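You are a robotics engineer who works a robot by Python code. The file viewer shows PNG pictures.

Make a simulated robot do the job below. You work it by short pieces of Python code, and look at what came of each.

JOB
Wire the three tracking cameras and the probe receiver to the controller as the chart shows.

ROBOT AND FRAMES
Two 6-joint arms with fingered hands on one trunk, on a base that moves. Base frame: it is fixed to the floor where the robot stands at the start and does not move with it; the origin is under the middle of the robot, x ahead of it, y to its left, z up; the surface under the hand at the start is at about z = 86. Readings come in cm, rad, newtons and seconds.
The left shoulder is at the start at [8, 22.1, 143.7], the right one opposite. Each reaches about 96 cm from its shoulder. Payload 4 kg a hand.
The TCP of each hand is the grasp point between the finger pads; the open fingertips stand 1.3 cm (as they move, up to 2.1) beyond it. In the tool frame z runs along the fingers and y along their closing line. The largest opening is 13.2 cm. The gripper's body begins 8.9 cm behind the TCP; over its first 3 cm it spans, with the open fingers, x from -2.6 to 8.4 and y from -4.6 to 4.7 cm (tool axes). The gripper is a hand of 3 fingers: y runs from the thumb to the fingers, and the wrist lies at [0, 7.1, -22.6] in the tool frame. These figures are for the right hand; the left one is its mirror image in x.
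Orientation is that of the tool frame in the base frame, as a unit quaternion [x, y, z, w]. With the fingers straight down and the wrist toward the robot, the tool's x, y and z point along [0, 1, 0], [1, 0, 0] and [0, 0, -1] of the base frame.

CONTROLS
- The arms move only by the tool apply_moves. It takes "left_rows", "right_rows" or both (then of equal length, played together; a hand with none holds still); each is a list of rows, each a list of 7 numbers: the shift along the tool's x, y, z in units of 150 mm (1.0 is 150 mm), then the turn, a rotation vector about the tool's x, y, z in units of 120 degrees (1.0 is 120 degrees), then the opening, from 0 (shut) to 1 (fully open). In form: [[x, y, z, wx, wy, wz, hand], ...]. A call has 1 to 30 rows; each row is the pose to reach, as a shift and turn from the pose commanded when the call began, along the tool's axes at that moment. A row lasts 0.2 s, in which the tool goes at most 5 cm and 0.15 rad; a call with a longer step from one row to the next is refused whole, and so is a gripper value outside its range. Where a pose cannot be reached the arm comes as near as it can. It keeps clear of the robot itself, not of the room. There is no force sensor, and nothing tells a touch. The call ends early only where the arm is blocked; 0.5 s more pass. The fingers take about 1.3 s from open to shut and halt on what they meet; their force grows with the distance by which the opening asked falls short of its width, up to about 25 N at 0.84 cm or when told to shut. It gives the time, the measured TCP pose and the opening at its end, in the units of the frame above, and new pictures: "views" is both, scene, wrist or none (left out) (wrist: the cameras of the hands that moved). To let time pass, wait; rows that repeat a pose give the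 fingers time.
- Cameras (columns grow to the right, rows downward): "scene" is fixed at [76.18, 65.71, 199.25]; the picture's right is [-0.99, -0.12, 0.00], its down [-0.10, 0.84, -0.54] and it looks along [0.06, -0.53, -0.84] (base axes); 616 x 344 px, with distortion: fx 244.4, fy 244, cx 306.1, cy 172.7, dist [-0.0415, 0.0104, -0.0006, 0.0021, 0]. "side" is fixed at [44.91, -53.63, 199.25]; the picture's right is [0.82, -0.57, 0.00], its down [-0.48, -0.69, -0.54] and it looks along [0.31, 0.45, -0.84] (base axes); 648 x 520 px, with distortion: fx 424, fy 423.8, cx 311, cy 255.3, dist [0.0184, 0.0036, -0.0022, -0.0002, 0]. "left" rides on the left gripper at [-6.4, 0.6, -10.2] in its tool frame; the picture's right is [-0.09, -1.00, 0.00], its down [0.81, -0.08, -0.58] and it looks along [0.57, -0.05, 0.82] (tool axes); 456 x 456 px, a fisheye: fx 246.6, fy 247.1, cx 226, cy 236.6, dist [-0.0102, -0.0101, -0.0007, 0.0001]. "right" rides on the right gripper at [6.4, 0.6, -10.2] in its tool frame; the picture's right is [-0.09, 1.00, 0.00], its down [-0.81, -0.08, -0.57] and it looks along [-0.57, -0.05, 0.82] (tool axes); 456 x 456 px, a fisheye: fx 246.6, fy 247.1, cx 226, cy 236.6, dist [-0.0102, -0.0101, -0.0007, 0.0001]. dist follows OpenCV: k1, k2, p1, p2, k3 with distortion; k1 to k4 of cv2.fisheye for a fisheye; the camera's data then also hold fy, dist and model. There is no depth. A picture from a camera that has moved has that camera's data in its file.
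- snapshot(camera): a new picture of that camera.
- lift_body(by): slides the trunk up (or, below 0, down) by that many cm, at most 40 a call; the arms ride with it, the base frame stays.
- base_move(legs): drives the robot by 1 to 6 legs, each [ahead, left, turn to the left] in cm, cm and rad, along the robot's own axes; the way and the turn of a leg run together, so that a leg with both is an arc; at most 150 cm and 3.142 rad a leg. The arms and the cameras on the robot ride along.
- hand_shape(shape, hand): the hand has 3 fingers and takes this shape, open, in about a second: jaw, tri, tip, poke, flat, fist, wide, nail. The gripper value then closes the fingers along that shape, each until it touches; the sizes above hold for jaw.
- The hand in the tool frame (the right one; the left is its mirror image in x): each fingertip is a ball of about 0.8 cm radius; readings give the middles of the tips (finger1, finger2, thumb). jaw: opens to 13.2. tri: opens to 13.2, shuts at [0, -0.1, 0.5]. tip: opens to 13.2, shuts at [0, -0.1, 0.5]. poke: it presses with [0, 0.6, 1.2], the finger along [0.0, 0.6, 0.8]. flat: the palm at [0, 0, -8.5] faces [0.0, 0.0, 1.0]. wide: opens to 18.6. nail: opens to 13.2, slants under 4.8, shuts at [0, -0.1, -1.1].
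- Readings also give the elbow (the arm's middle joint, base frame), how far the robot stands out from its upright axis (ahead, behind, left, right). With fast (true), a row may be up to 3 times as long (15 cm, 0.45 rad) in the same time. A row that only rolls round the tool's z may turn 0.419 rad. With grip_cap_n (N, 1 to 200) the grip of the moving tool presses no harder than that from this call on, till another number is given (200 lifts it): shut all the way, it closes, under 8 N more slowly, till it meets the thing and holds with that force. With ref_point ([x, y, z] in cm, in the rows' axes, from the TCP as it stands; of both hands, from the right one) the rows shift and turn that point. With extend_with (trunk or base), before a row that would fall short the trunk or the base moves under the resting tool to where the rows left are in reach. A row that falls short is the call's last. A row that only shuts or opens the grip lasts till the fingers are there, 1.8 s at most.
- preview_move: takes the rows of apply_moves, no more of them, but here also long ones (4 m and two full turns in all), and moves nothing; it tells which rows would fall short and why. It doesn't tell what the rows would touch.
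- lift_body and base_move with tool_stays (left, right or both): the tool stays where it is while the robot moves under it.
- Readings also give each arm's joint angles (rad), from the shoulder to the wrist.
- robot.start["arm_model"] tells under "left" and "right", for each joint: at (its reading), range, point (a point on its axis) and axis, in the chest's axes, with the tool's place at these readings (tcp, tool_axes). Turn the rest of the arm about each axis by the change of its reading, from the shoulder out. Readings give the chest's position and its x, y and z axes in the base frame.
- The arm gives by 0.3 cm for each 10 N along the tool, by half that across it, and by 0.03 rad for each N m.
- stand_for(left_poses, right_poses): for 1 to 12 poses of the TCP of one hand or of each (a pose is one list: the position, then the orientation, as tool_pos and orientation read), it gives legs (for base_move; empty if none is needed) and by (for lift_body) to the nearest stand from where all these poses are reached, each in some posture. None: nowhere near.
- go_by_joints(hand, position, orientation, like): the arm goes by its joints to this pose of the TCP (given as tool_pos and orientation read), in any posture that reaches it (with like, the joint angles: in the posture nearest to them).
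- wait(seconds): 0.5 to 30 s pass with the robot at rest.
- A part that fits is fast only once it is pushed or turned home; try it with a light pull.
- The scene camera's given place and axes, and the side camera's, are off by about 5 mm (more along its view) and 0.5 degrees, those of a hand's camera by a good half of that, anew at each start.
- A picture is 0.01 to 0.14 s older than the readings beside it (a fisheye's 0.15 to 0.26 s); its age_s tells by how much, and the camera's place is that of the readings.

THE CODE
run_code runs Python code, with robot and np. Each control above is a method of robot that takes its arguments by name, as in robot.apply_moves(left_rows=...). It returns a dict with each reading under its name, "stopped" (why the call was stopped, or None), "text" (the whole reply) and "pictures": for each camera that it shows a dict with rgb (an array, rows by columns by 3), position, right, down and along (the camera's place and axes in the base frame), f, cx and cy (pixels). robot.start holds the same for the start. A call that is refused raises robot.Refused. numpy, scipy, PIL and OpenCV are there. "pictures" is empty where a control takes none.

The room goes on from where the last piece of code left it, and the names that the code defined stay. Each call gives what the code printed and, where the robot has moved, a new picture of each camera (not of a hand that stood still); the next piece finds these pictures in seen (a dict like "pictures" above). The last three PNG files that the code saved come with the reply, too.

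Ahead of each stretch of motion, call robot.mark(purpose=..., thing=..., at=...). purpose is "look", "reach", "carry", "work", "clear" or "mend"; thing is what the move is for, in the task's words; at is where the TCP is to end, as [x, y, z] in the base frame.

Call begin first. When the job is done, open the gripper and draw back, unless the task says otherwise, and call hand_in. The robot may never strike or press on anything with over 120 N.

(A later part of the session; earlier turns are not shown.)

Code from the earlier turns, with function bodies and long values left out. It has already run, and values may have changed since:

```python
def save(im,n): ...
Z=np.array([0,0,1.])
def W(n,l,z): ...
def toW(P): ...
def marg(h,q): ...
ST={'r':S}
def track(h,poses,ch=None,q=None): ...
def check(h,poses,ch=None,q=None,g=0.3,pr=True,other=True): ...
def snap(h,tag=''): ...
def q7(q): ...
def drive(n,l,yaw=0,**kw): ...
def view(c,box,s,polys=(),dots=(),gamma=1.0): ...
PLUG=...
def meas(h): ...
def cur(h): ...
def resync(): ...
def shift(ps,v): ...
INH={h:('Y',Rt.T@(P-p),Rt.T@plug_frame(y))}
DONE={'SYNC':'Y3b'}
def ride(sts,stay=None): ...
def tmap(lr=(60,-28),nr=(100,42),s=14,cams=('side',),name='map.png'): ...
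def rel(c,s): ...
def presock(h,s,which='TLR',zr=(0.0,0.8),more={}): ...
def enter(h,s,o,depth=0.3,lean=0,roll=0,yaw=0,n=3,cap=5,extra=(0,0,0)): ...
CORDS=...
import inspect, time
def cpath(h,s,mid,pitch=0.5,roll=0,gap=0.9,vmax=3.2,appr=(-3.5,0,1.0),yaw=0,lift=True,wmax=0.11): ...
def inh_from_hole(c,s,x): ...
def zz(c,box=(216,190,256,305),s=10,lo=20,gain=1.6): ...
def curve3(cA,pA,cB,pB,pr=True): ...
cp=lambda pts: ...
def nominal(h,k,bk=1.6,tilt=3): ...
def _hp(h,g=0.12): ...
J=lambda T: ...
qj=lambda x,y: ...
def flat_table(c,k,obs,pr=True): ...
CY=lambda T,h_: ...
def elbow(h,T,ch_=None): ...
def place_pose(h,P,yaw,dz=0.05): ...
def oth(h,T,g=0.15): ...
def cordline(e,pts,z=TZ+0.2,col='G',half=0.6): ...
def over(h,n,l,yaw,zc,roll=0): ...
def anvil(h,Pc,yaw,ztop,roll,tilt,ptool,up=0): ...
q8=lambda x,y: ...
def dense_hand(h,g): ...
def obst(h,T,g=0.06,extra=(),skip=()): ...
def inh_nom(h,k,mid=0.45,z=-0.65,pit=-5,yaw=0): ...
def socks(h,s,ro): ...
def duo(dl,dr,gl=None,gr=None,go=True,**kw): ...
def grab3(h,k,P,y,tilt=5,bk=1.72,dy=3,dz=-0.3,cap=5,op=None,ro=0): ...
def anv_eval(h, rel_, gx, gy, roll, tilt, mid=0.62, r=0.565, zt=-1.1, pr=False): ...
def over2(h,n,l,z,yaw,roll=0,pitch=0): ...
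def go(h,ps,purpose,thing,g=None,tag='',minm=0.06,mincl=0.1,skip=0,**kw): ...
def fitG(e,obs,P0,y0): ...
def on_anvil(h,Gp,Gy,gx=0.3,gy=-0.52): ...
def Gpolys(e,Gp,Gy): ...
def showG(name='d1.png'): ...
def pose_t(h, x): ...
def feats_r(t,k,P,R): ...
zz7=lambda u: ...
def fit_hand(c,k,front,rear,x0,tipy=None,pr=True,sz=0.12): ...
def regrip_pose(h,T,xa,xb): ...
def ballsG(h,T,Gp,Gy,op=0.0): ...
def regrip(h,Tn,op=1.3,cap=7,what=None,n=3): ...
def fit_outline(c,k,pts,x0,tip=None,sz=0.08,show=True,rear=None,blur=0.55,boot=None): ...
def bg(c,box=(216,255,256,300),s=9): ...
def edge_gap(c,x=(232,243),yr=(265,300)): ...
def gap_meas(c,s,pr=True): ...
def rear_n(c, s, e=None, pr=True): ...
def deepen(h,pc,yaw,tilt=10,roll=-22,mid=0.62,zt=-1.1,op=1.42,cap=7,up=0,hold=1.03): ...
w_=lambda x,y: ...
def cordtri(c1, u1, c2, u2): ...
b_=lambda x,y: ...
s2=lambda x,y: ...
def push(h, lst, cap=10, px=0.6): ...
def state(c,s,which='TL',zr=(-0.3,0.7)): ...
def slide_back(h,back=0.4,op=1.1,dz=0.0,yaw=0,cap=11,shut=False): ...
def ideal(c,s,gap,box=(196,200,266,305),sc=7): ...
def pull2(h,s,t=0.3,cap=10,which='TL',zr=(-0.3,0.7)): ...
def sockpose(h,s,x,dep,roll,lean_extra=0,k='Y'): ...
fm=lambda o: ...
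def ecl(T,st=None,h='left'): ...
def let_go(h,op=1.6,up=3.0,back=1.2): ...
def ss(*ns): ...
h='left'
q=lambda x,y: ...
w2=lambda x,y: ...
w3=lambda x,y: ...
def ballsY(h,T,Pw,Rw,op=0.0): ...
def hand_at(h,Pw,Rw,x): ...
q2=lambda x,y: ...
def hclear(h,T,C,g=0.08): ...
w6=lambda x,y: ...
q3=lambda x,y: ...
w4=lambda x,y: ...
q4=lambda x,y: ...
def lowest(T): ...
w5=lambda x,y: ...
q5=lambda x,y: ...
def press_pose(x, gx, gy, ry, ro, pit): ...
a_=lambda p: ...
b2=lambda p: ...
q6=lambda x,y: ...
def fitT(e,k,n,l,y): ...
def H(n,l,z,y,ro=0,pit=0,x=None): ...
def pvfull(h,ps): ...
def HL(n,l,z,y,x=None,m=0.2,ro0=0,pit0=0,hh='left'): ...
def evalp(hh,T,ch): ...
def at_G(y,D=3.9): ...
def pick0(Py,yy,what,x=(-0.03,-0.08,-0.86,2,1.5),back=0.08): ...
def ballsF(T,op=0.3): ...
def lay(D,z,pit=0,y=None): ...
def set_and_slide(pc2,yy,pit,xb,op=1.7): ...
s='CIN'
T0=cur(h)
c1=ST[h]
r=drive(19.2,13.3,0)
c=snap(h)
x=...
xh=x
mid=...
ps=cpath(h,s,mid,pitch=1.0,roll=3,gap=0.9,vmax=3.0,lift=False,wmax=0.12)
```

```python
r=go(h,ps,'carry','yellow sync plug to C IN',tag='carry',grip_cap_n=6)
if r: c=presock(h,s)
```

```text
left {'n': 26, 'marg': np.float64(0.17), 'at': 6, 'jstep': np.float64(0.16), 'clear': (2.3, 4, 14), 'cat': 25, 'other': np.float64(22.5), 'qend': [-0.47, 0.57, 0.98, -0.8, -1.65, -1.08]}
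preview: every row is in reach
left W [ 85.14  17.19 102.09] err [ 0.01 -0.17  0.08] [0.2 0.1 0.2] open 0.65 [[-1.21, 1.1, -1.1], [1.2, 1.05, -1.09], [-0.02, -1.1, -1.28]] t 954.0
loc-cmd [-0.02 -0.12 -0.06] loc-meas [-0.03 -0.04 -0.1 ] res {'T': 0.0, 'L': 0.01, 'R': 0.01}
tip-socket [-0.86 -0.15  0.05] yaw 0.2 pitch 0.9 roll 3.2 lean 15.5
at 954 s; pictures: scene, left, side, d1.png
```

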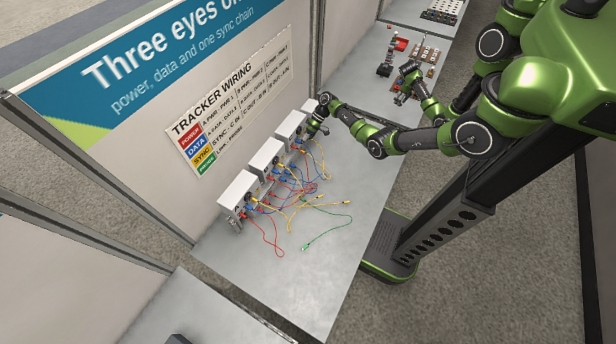

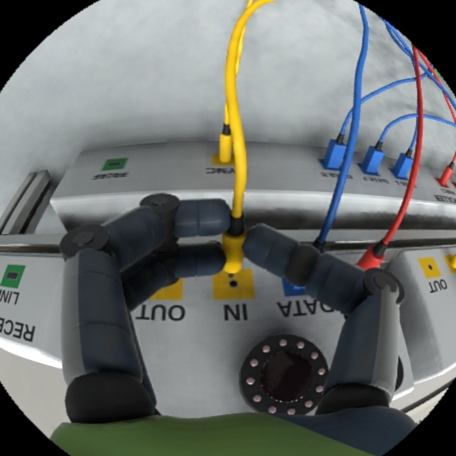

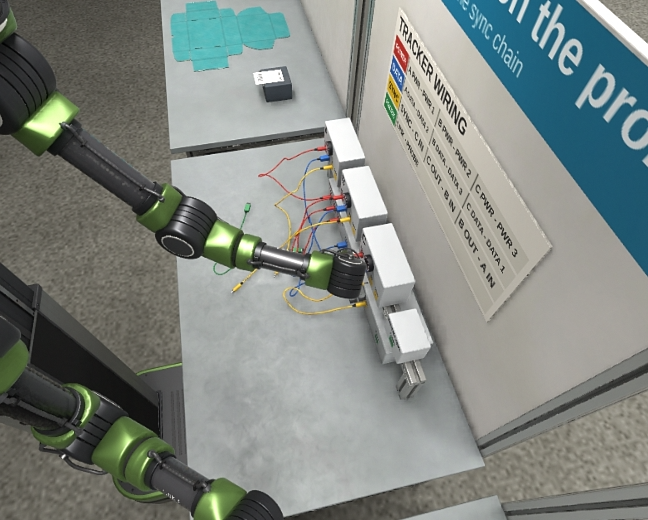

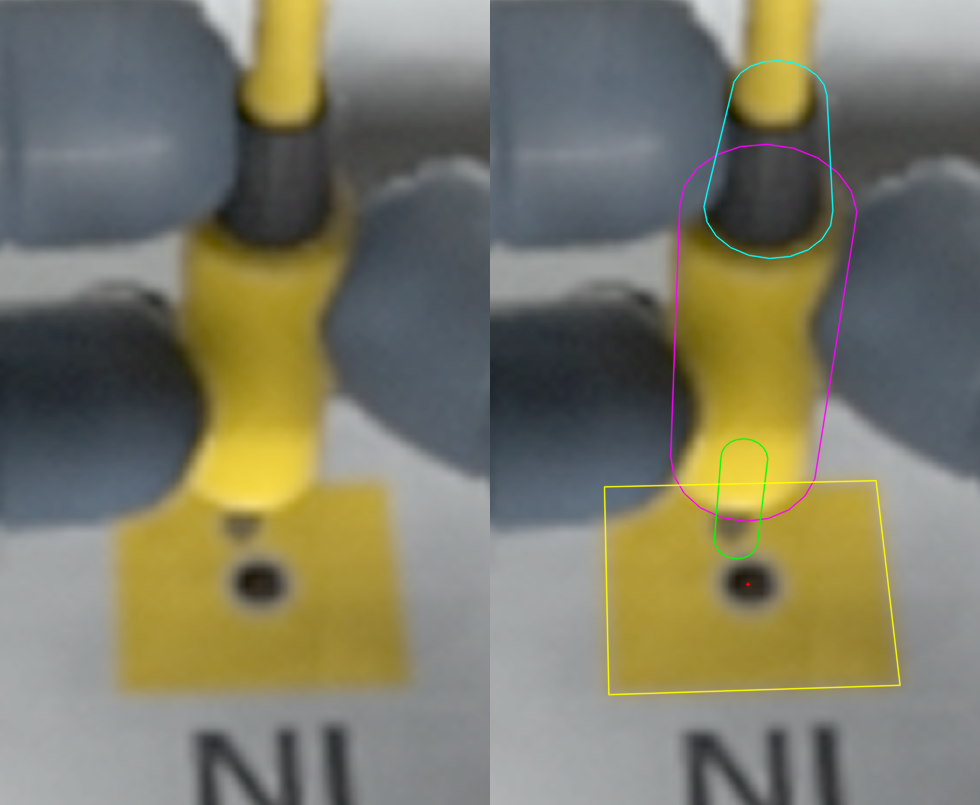

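```python
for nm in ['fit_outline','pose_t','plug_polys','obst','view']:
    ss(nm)
print(PLUG['Y'],xh)
save(view(c,(196,200,266,305),9,gamma=0.6),'d1.png')
```

```text
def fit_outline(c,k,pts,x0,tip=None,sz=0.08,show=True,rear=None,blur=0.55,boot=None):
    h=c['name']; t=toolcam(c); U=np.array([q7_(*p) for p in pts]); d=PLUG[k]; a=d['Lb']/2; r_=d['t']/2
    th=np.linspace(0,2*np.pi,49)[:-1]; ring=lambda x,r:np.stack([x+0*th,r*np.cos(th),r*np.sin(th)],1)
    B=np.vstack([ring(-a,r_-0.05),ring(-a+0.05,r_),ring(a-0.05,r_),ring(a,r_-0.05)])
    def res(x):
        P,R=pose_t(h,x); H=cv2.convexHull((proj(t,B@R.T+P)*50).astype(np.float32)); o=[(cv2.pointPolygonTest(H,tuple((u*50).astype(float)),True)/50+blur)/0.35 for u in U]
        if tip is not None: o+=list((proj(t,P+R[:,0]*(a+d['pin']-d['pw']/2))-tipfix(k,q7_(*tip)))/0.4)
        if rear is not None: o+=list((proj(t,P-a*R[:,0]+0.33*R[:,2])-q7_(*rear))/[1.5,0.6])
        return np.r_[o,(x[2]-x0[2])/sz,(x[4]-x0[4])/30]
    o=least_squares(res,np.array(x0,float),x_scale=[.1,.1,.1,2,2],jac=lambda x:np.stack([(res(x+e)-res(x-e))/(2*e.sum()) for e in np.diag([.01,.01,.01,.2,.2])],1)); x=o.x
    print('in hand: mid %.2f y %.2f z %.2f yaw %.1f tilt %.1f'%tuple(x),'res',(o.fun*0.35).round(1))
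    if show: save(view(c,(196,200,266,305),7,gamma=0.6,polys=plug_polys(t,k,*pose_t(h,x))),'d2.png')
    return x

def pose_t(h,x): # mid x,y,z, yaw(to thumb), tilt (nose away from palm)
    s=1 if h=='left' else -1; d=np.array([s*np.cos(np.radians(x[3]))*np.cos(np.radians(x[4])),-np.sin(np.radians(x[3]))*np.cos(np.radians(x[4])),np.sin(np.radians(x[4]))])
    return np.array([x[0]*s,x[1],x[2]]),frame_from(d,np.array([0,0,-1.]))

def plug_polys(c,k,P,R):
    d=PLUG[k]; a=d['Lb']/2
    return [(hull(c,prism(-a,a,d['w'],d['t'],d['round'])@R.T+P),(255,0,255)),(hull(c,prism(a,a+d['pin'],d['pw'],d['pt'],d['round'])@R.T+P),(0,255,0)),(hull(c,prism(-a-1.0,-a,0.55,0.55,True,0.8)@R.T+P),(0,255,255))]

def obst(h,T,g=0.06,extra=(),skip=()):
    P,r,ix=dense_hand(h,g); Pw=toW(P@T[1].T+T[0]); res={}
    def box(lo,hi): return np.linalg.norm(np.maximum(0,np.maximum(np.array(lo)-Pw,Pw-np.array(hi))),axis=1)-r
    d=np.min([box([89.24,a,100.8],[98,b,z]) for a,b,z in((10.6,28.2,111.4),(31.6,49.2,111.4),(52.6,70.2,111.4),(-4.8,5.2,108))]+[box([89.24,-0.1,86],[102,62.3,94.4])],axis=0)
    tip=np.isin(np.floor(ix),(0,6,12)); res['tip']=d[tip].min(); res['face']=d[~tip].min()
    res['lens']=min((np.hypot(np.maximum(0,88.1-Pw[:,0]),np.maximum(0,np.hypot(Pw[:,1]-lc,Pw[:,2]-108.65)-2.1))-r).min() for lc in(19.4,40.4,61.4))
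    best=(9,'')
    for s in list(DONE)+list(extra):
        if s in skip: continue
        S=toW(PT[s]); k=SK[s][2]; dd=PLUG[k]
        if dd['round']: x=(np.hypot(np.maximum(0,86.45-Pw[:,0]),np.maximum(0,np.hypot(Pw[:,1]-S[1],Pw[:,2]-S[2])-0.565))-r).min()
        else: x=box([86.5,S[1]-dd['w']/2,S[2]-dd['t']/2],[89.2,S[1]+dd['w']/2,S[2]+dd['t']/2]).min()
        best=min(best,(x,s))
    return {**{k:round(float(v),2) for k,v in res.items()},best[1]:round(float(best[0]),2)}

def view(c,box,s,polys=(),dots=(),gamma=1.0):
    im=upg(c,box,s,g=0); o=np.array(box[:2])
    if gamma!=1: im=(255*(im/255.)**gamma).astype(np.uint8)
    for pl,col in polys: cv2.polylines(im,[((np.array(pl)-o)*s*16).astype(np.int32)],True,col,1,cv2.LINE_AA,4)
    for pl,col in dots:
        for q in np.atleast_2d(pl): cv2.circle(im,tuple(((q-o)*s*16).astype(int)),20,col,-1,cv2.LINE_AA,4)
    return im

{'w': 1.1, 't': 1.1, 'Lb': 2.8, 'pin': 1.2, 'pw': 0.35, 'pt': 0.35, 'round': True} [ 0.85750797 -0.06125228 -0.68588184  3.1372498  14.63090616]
at 954 s; pictures: d1.png
```

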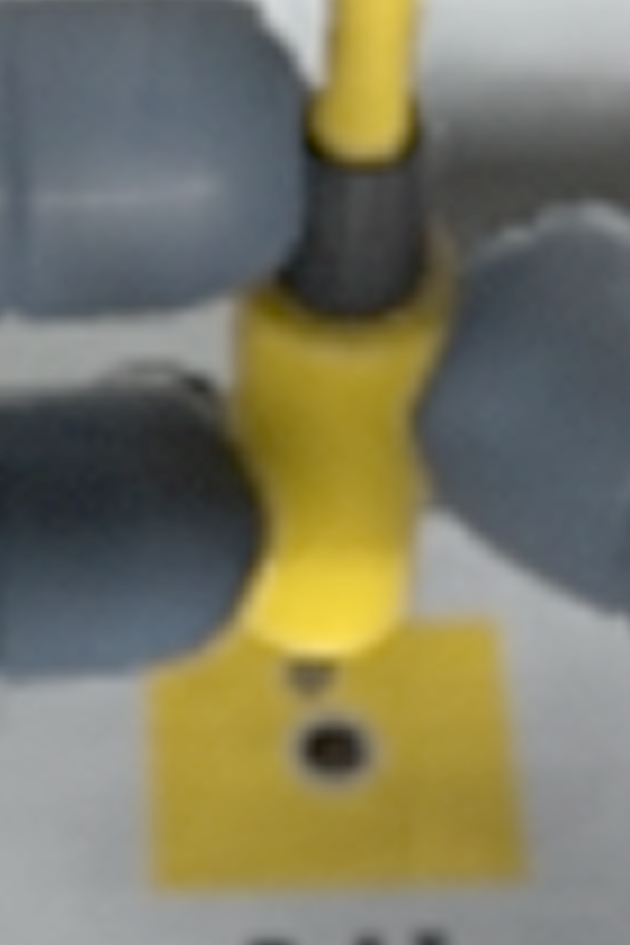

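```python
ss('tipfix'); 
f=7/9
pts=[(236,320),(236,370),(455,285),(422,490),(414,560),(400,622),(370,648),(330,657),(285,650),(250,622)]
pts=[(a*f,b*f) for a,b in pts]
for z0 in (-0.69,-0.8,-0.9):
    x=fit_outline(c,'Y',pts,[0.86,-0.06,z0,3.1,14.6],tip=(309*f,682*f),rear=(362*f,316*f),sz=0.05,blur=0.35)
x=fit_outline(c,'Y',pts,[0.86,-0.06,-0.75,3.1,14.6],tip=(309*f,682*f),rear=(362*f,316*f),sz=0.3,blur=0.35)
```

```text
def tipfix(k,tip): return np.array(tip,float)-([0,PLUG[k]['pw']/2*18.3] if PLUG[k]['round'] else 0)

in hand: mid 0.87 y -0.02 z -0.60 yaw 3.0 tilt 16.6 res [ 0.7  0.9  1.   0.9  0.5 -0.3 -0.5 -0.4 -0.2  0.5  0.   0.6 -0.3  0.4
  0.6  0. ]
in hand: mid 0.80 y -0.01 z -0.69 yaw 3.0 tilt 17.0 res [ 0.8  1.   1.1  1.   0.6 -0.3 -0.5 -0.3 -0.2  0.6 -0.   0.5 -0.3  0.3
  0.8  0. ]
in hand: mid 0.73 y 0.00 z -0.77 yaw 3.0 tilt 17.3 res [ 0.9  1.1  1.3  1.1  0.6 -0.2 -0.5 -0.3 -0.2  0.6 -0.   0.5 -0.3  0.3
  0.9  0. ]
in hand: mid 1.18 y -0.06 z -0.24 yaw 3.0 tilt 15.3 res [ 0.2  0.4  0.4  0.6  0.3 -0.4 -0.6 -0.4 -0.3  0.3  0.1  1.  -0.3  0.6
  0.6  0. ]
at 954 s; pictures: d2.png
```

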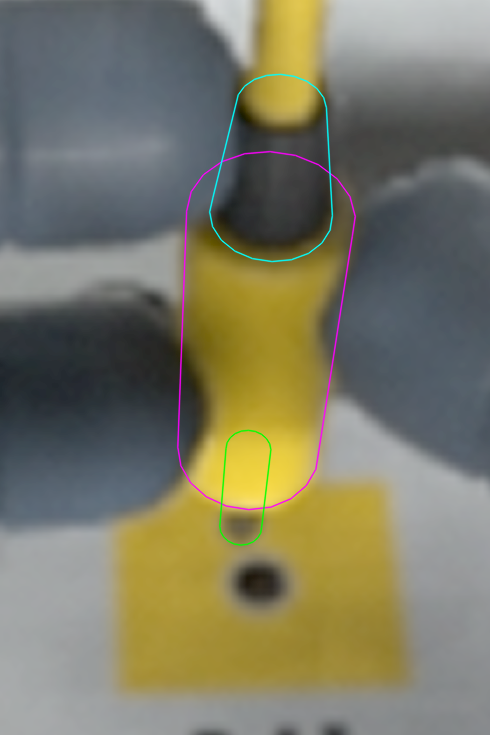

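```python
xh=fit_outline(c,'Y',pts,[0.86,-0.06,-0.8,3.1,14.6],tip=(309*f,682*f),rear=(362*f,316*f),sz=0.05,blur=0.35)
INH[h]=('Y',*pose_t(h,xh)); o=rel(c,s)
T0=cur(h); print(obst(h,shift(T0,W(2.1,0.1,0))))
```

```text
in hand: mid 0.80 y -0.01 z -0.69 yaw 3.0 tilt 17.0 res [ 0.8  1.   1.1  1.   0.6 -0.3 -0.5 -0.3 -0.2  0.6 -0.   0.5 -0.3  0.3
  0.8  0. ]
tip-socket [-0.93 -0.2  -0.07] yaw 0.1 pitch -1.4 roll 3.2 lean 15.5
{'tip': 0.39, 'face': 0.64, 'lens': 1.21, 'CDATA': 0.47}
at 954 s; pictures: d2.png
```

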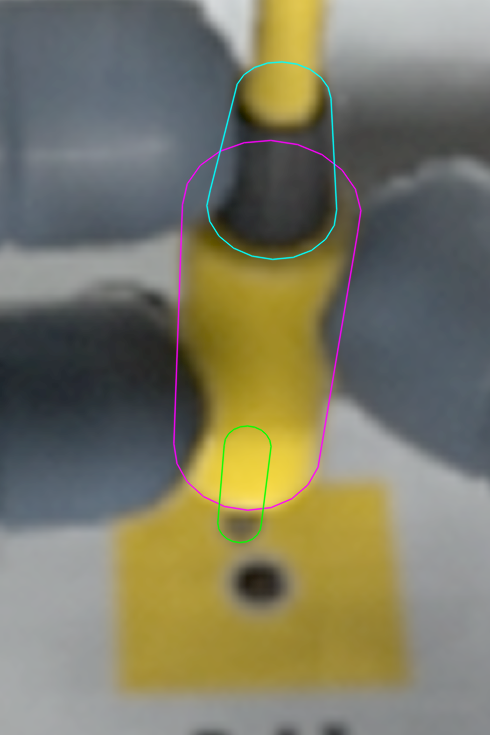

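```python
c=enter(h,s,o,depth=0.25,lean=1.8,yaw=-0.1,cap=7); state(c,s)
```

```text
clear (1.3, 4, 14, 0.39)
left W [ 86.33  17.58 101.88] err [-0.01  0.1  -0.14] [0.1 0.2 0.2] open 0.67 [[-1.21, 1.1, -1.1], [1.23, 1.07, -1.2], [-0.02, -1.1, -1.28]] t 955.2
loc-cmd [-0.08 -0.08 -0.25] loc-meas [-0.08 -0.18 -0.11] res {'T': 0.0, 'L': 0.0}
CIN plate edge 1.02 (1.01) body 0.06 slope 0.54 -> gap 0.89
tip-socket [ 0.19  0.05 -0.2 ] yaw 0.1 pitch 0.2 roll 3.2 lean 17.2
{'tip': 1.41, 'face': 1.67, 'lens': 2.25, 'CDATA': 0.51}
pinch off axis [ 0.05 -0.21]
at 955 s; pictures: scene, left, side, d1.png
```

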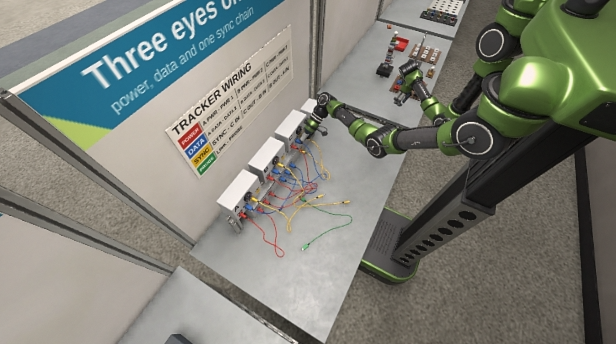

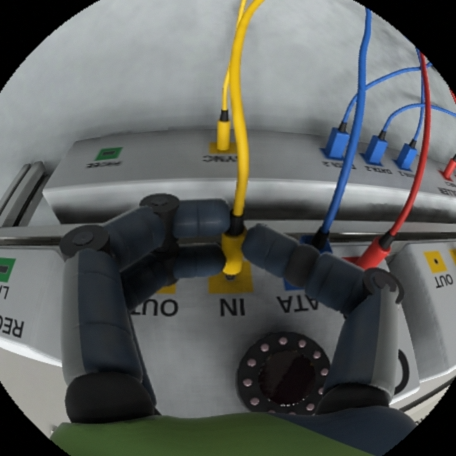

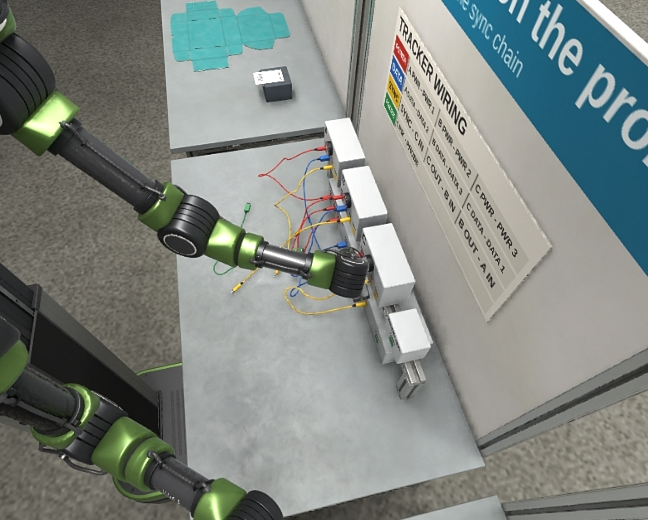

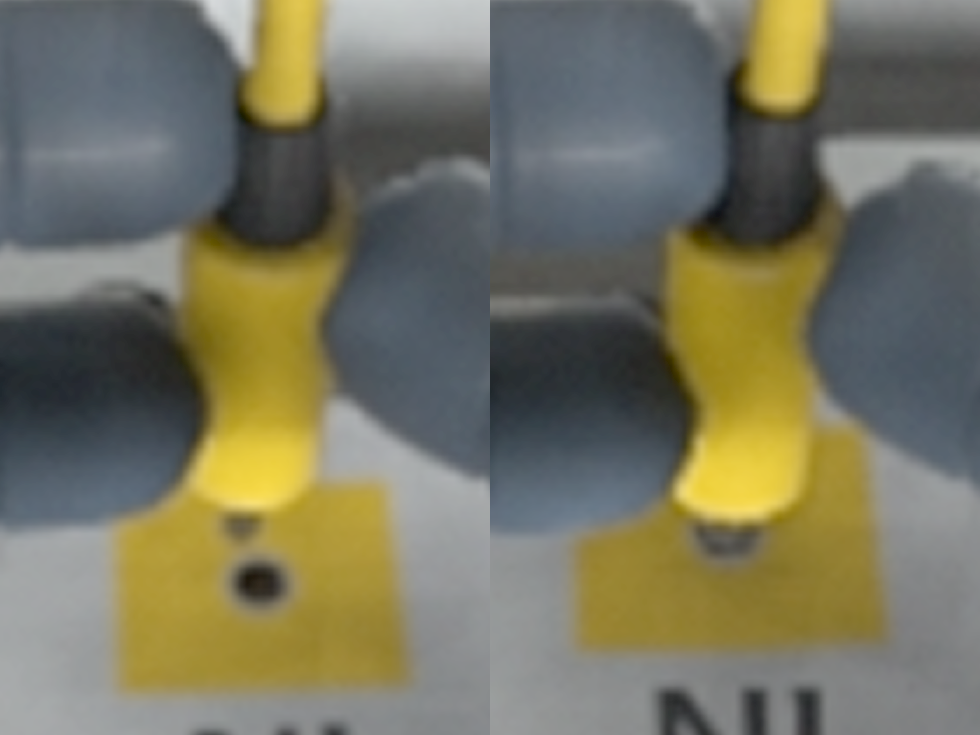

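```python
save(np.hstack([view(c,(196,200,266,305),7,gamma=0.5),ideal(c,s,1.0)]),'d1.png')
```

```text
at 955 s; pictures: d1.png
```

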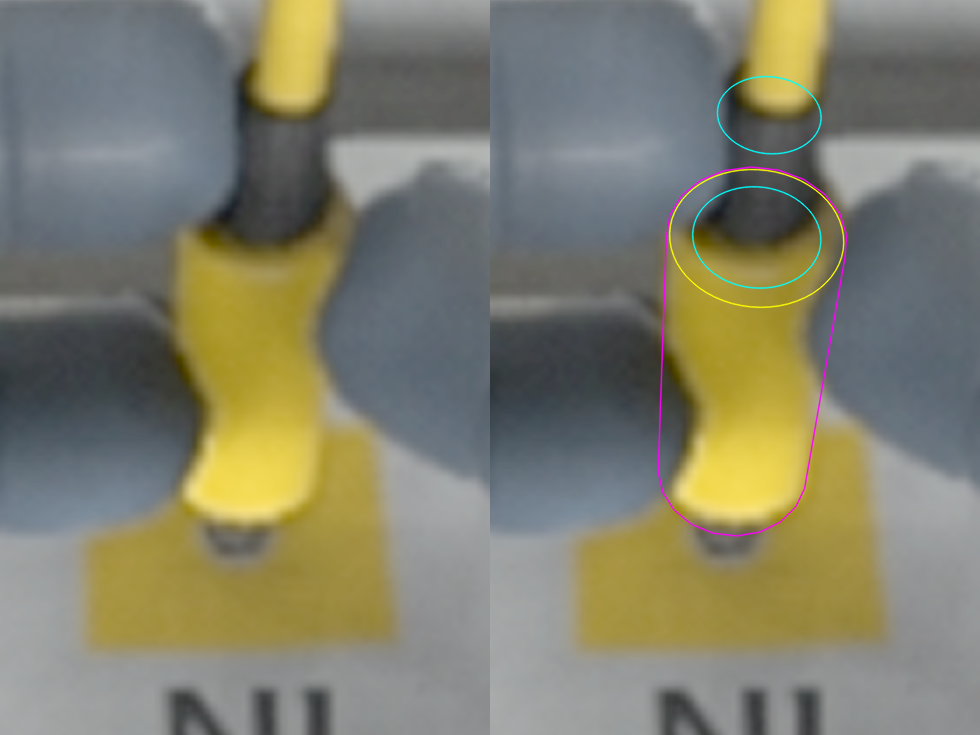

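```python
robot.mark(purpose='work',thing='yellow sync plug into C IN',at=(cur(h)[0]+W(1.0,-0.05,0.28)).tolist())
c=push(h,[((0.40,-0.05,0.23),0.3,2),((0.55,0,0.05),0.7,3)],cap=10); state(c,s)
save(np.hstack([view(c,(196,200,266,305),7,gamma=0.5),ideal(c,s,0.2)]),'d2.png')
```

```text
left W [ 86.97  17.47 102.1 ] err [-0.35  0.05 -0.2 ] [-0.   0.3 -0. ] open 0.68 [[-1.27, 1.05, -1.1], [1.26, 1.06, -1.1], [-0.04, -0.98, -1.42]] t 956.5
loc-cmd [-0.43 -0.04 -0.31] loc-meas [-0.08 -0.09 -0.11] res {'T': 0.0, 'L': 0.0}
CIN plate edge 1.01 (1.01) body 0.29 slope 0.57 -> gap 0.42
tip-socket [0.8  0.03 0.08] yaw -0.1 pitch 1.2 roll 3.0 lean 18.1
{'tip': 0.81, 'face': 1.08, 'lens': 1.69, 'CDATA': 0.41}
pinch off axis [0.03 0.02]
at 957 s; pictures: scene, left, side, d1.png, d2.png
```

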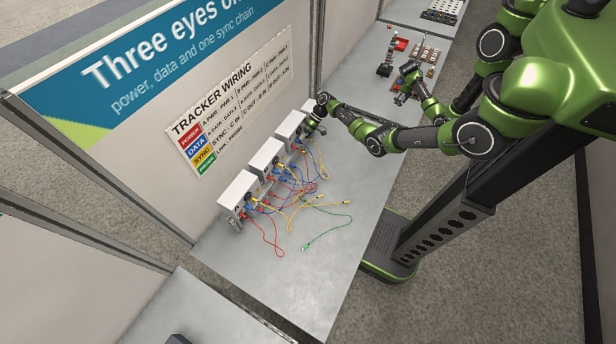

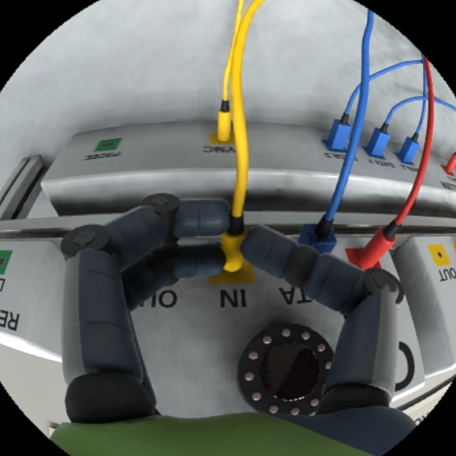

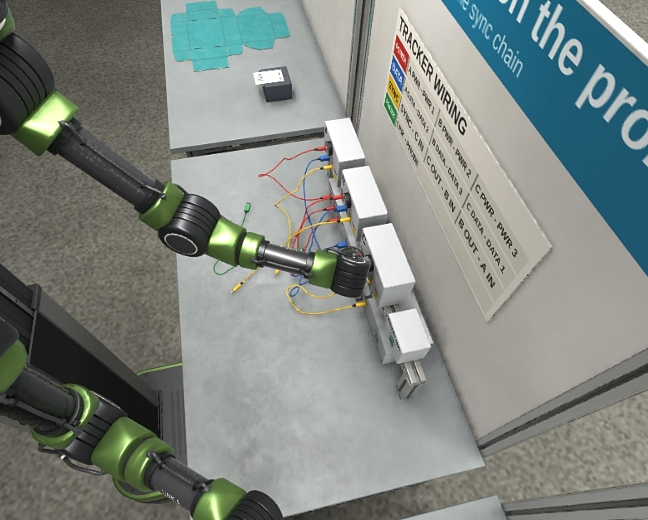

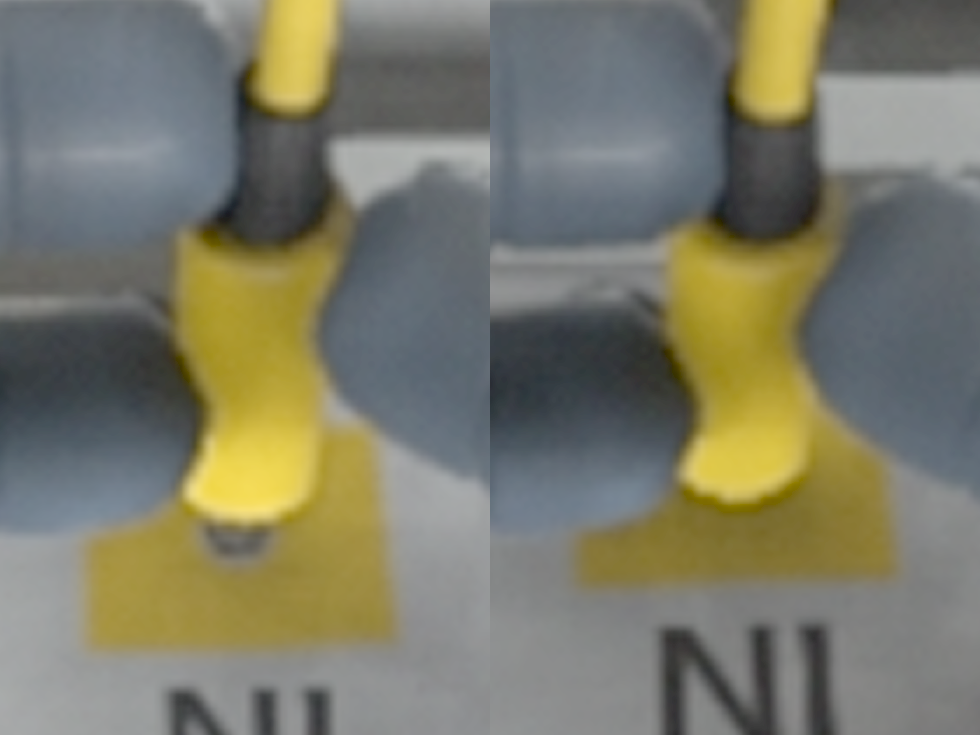

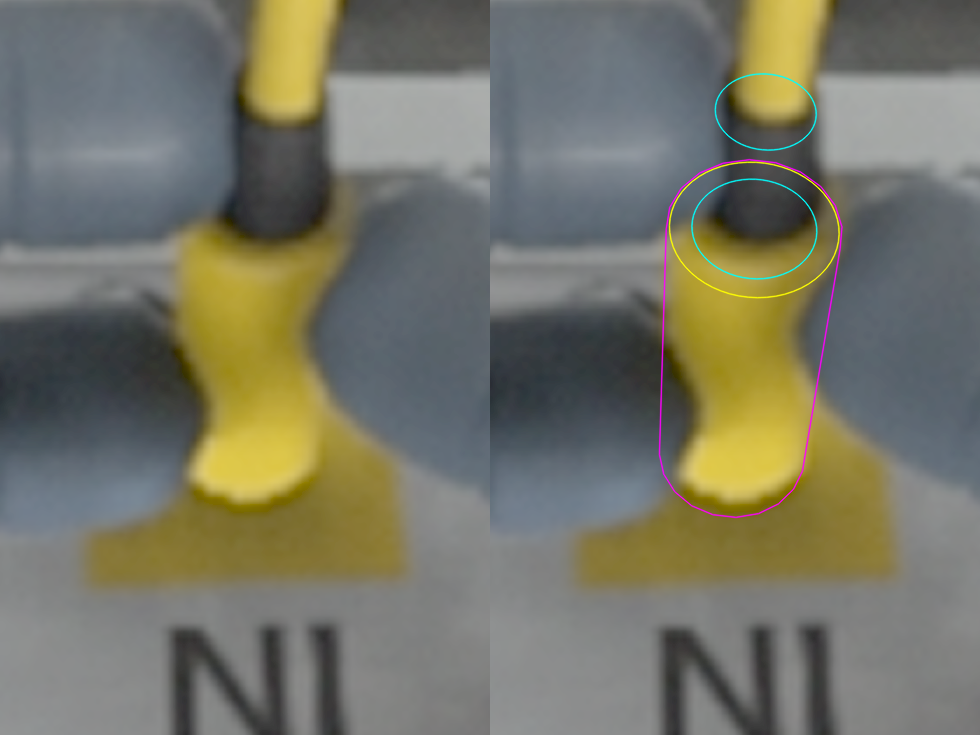

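```python
c=push(h,[((0.55,-0.03,0.06),0.3,4)],cap=10); state(c,s)
save(np.hstack([view(c,(196,200,266,305),7,gamma=0.5),ideal(c,s,0.0)]),'d2.png')
```

```text
left W [ 87.35  17.46 102.18] err [-0.52  0.06 -0.17] [-0.   0.6  0.1] open 0.68 [[-1.27, 1.05, -1.1], [1.26, 1.06, -1.1], [-0.04, -0.98, -1.42]] t 957.6
loc-cmd [-0.58  0.66 -0.25] loc-meas [-0.06  0.59 -0.08] res {'T': -0.0, 'L': -0.0}
CIN plate edge 0.99 (1.00) body 0.70 slope 0.59 -> gap -0.31
tip-socket [1.2  0.7  0.19] yaw -0.1 pitch 1.2 roll 3.1 lean 18.2
{'tip': 0.4, 'face': 0.68, 'lens': 1.61, 'CDATA': 0.05}
pinch off axis [0.7  0.13]
at 958 s; pictures: scene, left, side, d1.png, d2.png
```

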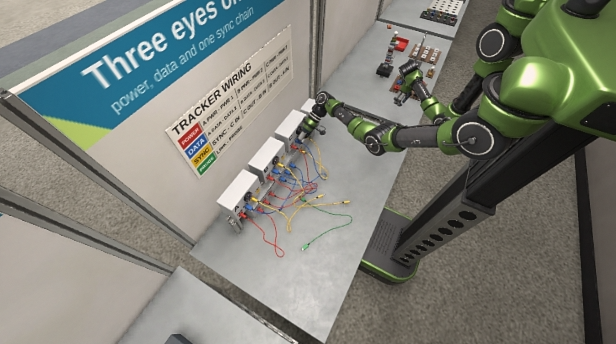

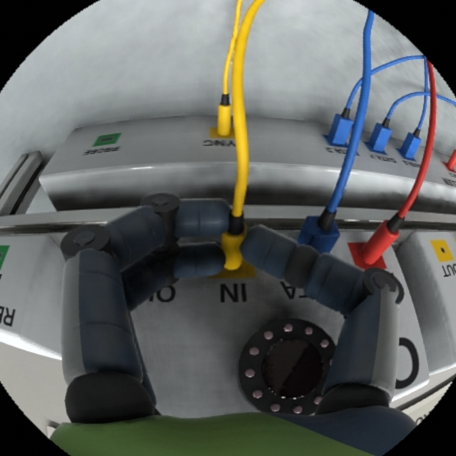

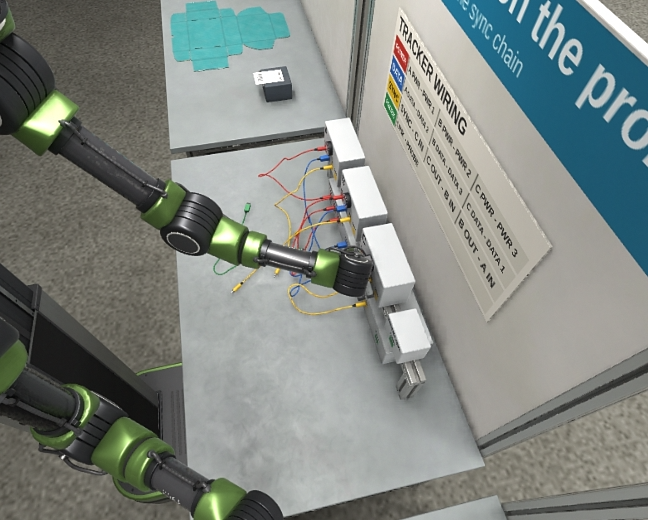

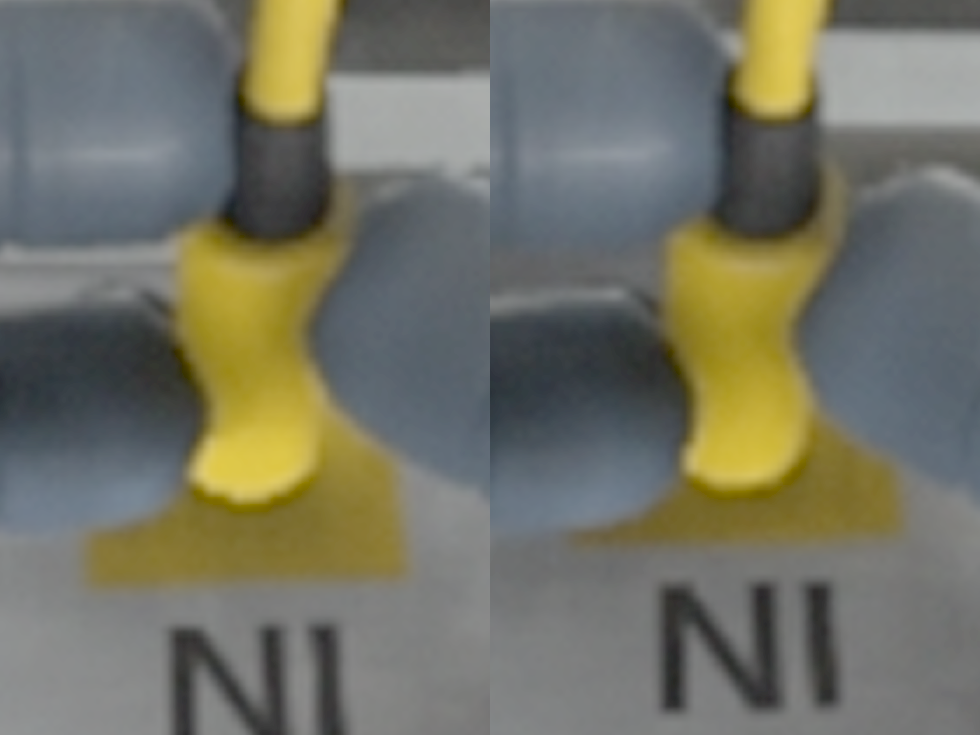

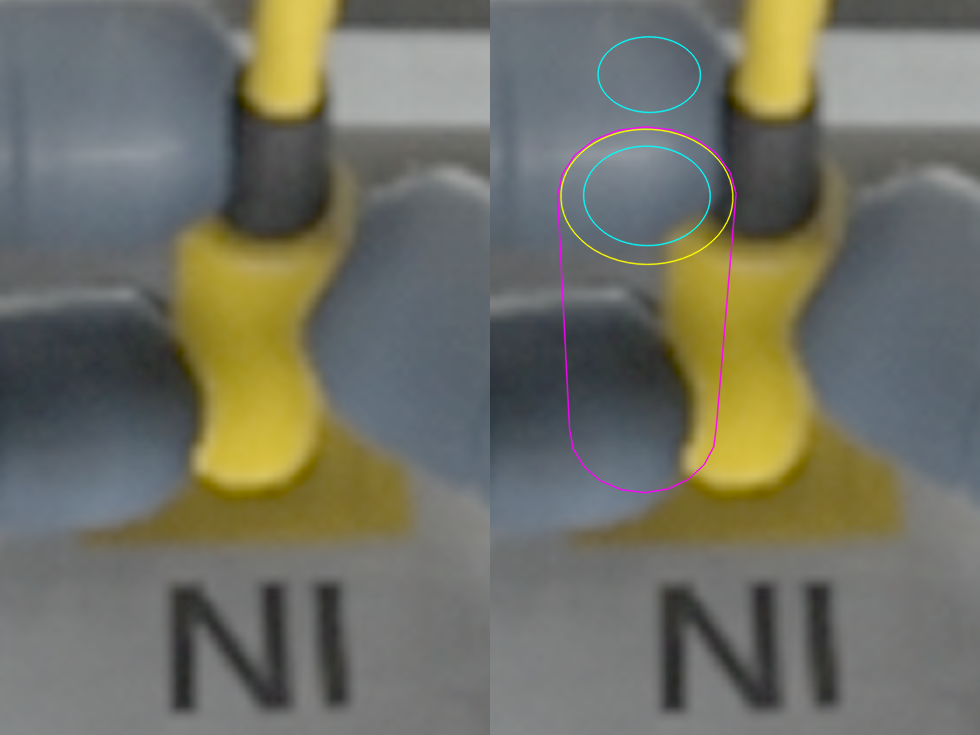

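```python
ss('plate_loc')
state(c,s,which='TR',zr=(0.4,0.85))
save(np.hstack([view(c,(196,200,266,305),7,gamma=0.5),ideal(c,s,0.0)]),'d2.png')
print({k:v for k,v in DONE.items()})
```

```text
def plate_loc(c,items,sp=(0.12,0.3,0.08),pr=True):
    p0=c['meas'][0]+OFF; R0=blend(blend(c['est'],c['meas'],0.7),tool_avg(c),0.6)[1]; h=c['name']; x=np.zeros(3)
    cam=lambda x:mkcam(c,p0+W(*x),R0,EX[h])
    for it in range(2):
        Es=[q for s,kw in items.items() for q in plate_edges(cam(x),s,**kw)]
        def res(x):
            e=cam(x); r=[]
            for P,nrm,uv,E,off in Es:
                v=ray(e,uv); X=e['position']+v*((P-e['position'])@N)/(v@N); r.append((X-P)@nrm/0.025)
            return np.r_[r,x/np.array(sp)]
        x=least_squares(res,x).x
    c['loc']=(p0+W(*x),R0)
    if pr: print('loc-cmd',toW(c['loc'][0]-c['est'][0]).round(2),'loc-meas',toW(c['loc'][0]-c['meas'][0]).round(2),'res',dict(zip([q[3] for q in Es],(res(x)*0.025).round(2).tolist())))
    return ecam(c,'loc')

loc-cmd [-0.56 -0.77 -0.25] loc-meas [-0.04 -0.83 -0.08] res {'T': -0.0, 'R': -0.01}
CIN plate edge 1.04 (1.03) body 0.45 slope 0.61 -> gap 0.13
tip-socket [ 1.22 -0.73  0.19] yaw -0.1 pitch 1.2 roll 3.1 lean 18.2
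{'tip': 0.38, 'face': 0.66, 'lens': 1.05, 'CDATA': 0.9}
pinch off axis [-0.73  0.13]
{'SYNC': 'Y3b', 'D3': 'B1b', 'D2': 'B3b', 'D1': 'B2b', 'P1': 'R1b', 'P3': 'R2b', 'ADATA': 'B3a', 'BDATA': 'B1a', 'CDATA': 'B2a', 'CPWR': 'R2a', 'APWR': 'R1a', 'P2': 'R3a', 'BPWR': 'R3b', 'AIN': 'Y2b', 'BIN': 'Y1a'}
at 958 s; pictures: d2.png
```

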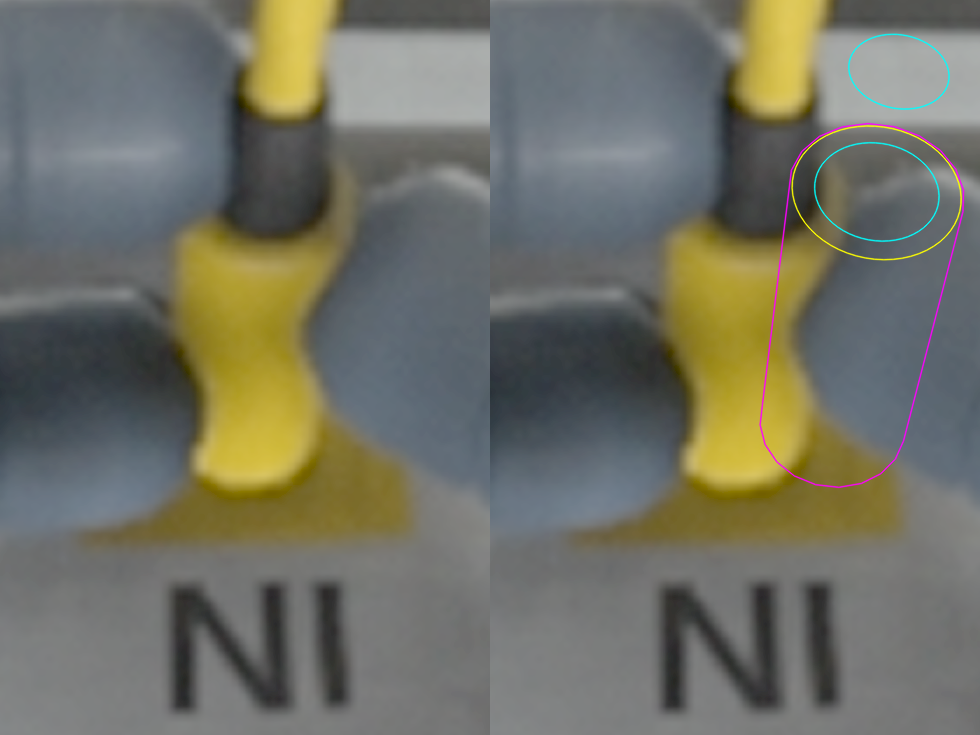

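```python
state(c,s,which='TL',zr=(0.55,0.85))
save(np.hstack([view(c,(196,200,266,305),7,gamma=0.5),ideal(c,s,0.0)]),'d2.png')
```

```text
loc-cmd [-0.57 -0.02 -0.25] loc-meas [-0.05 -0.09 -0.08] res {'T': -0.0, 'L': 0.0}
CIN plate edge 1.00 (1.01) body 0.52 slope 0.60 -> gap -0.01
tip-socket [1.22 0.02 0.19] yaw -0.1 pitch 1.2 roll 3.1 lean 18.2
{'tip': 0.39, 'face': 0.67, 'lens': 1.31, 'CDATA': 0.48}
pinch off axis [0.02 0.13]
at 958 s; pictures: d2.png
```

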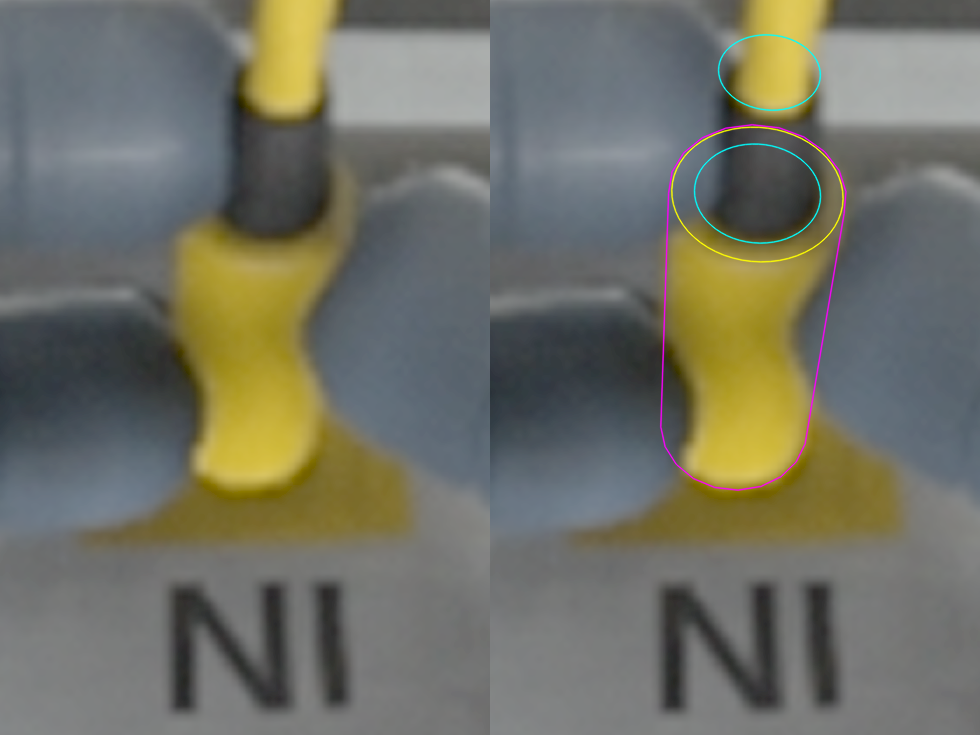

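```python
c=push(h,[((0.14,0,-0.02),0.0,3)],cap=10); state(c,s,which='TL',zr=(0.6,0.85))
```

```text
left W [ 87.46  17.42 102.19] err [-0.55  0.02 -0.15] [0.1 0.2 0.2] open 0.68 [[-1.27, 1.05, -1.1], [1.26, 1.06, -1.1], [-0.04, -0.98, -1.42]] t 958.7
loc-cmd [-0.6  -0.04 -0.23] loc-meas [-0.05 -0.06 -0.08] res {'T': 0.0, 'L': 0.0}
CIN plate edge 1.00 (1.01) body 0.56 slope 0.60 -> gap -0.08
tip-socket [1.32 0.   0.21] yaw 0.0 pitch 1.6 roll 3.1 lean 18.5
{'tip': 0.29, 'face': 0.57, 'lens': 1.25, 'CDATA': 0.5}
pinch off axis [-0.    0.14]
at 959 s; pictures: scene, side, d1.png
```

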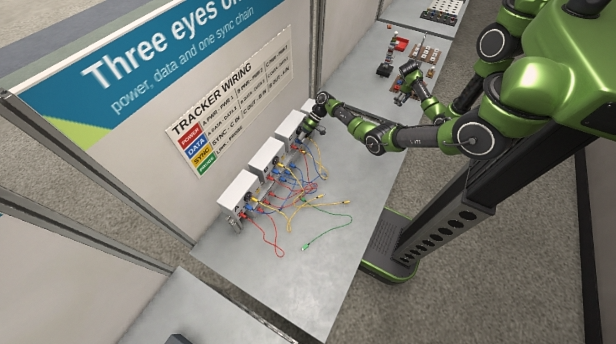

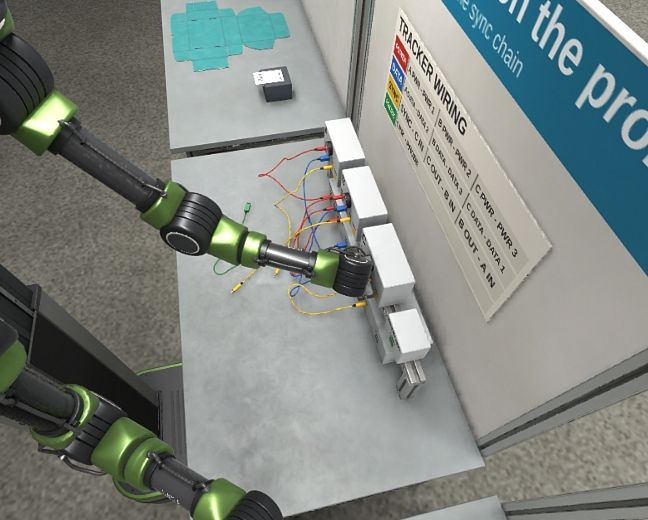

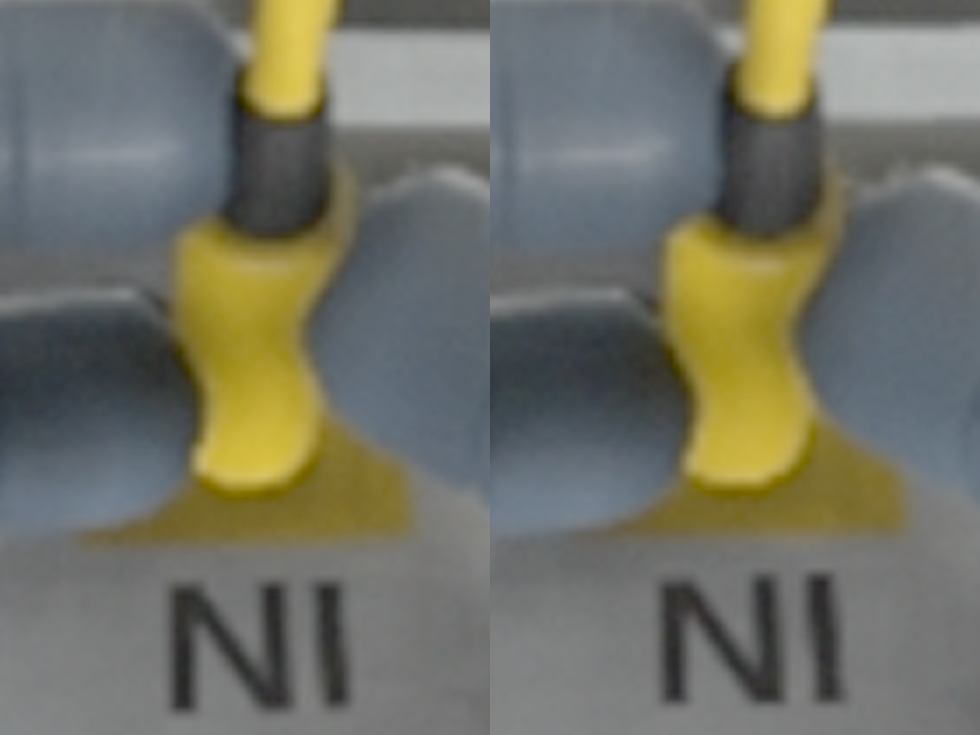

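```python
c=pull2(h,s,zr=(0.6,0.85))
```

```text
left W [ 87.28  17.4  102.11] err [ 0.12 -0.   -0.02] [-0.1 -0.3  0.1] open 0.66 [[-1.27, 1.05, -1.1], [1.26, 1.06, -1.1], [0.03, -1.09, -1.35]] t 959.8
loc-cmd [ 0.13 -0.07 -0.05] loc-meas [ 0.01 -0.06 -0.03] res {'T': -0.01, 'L': 0.0}
CIN plate edge 0.99 (1.01) body 0.55 slope 0.58 -> gap -0.08
at 960 s; pictures: scene, side, d1.png
```

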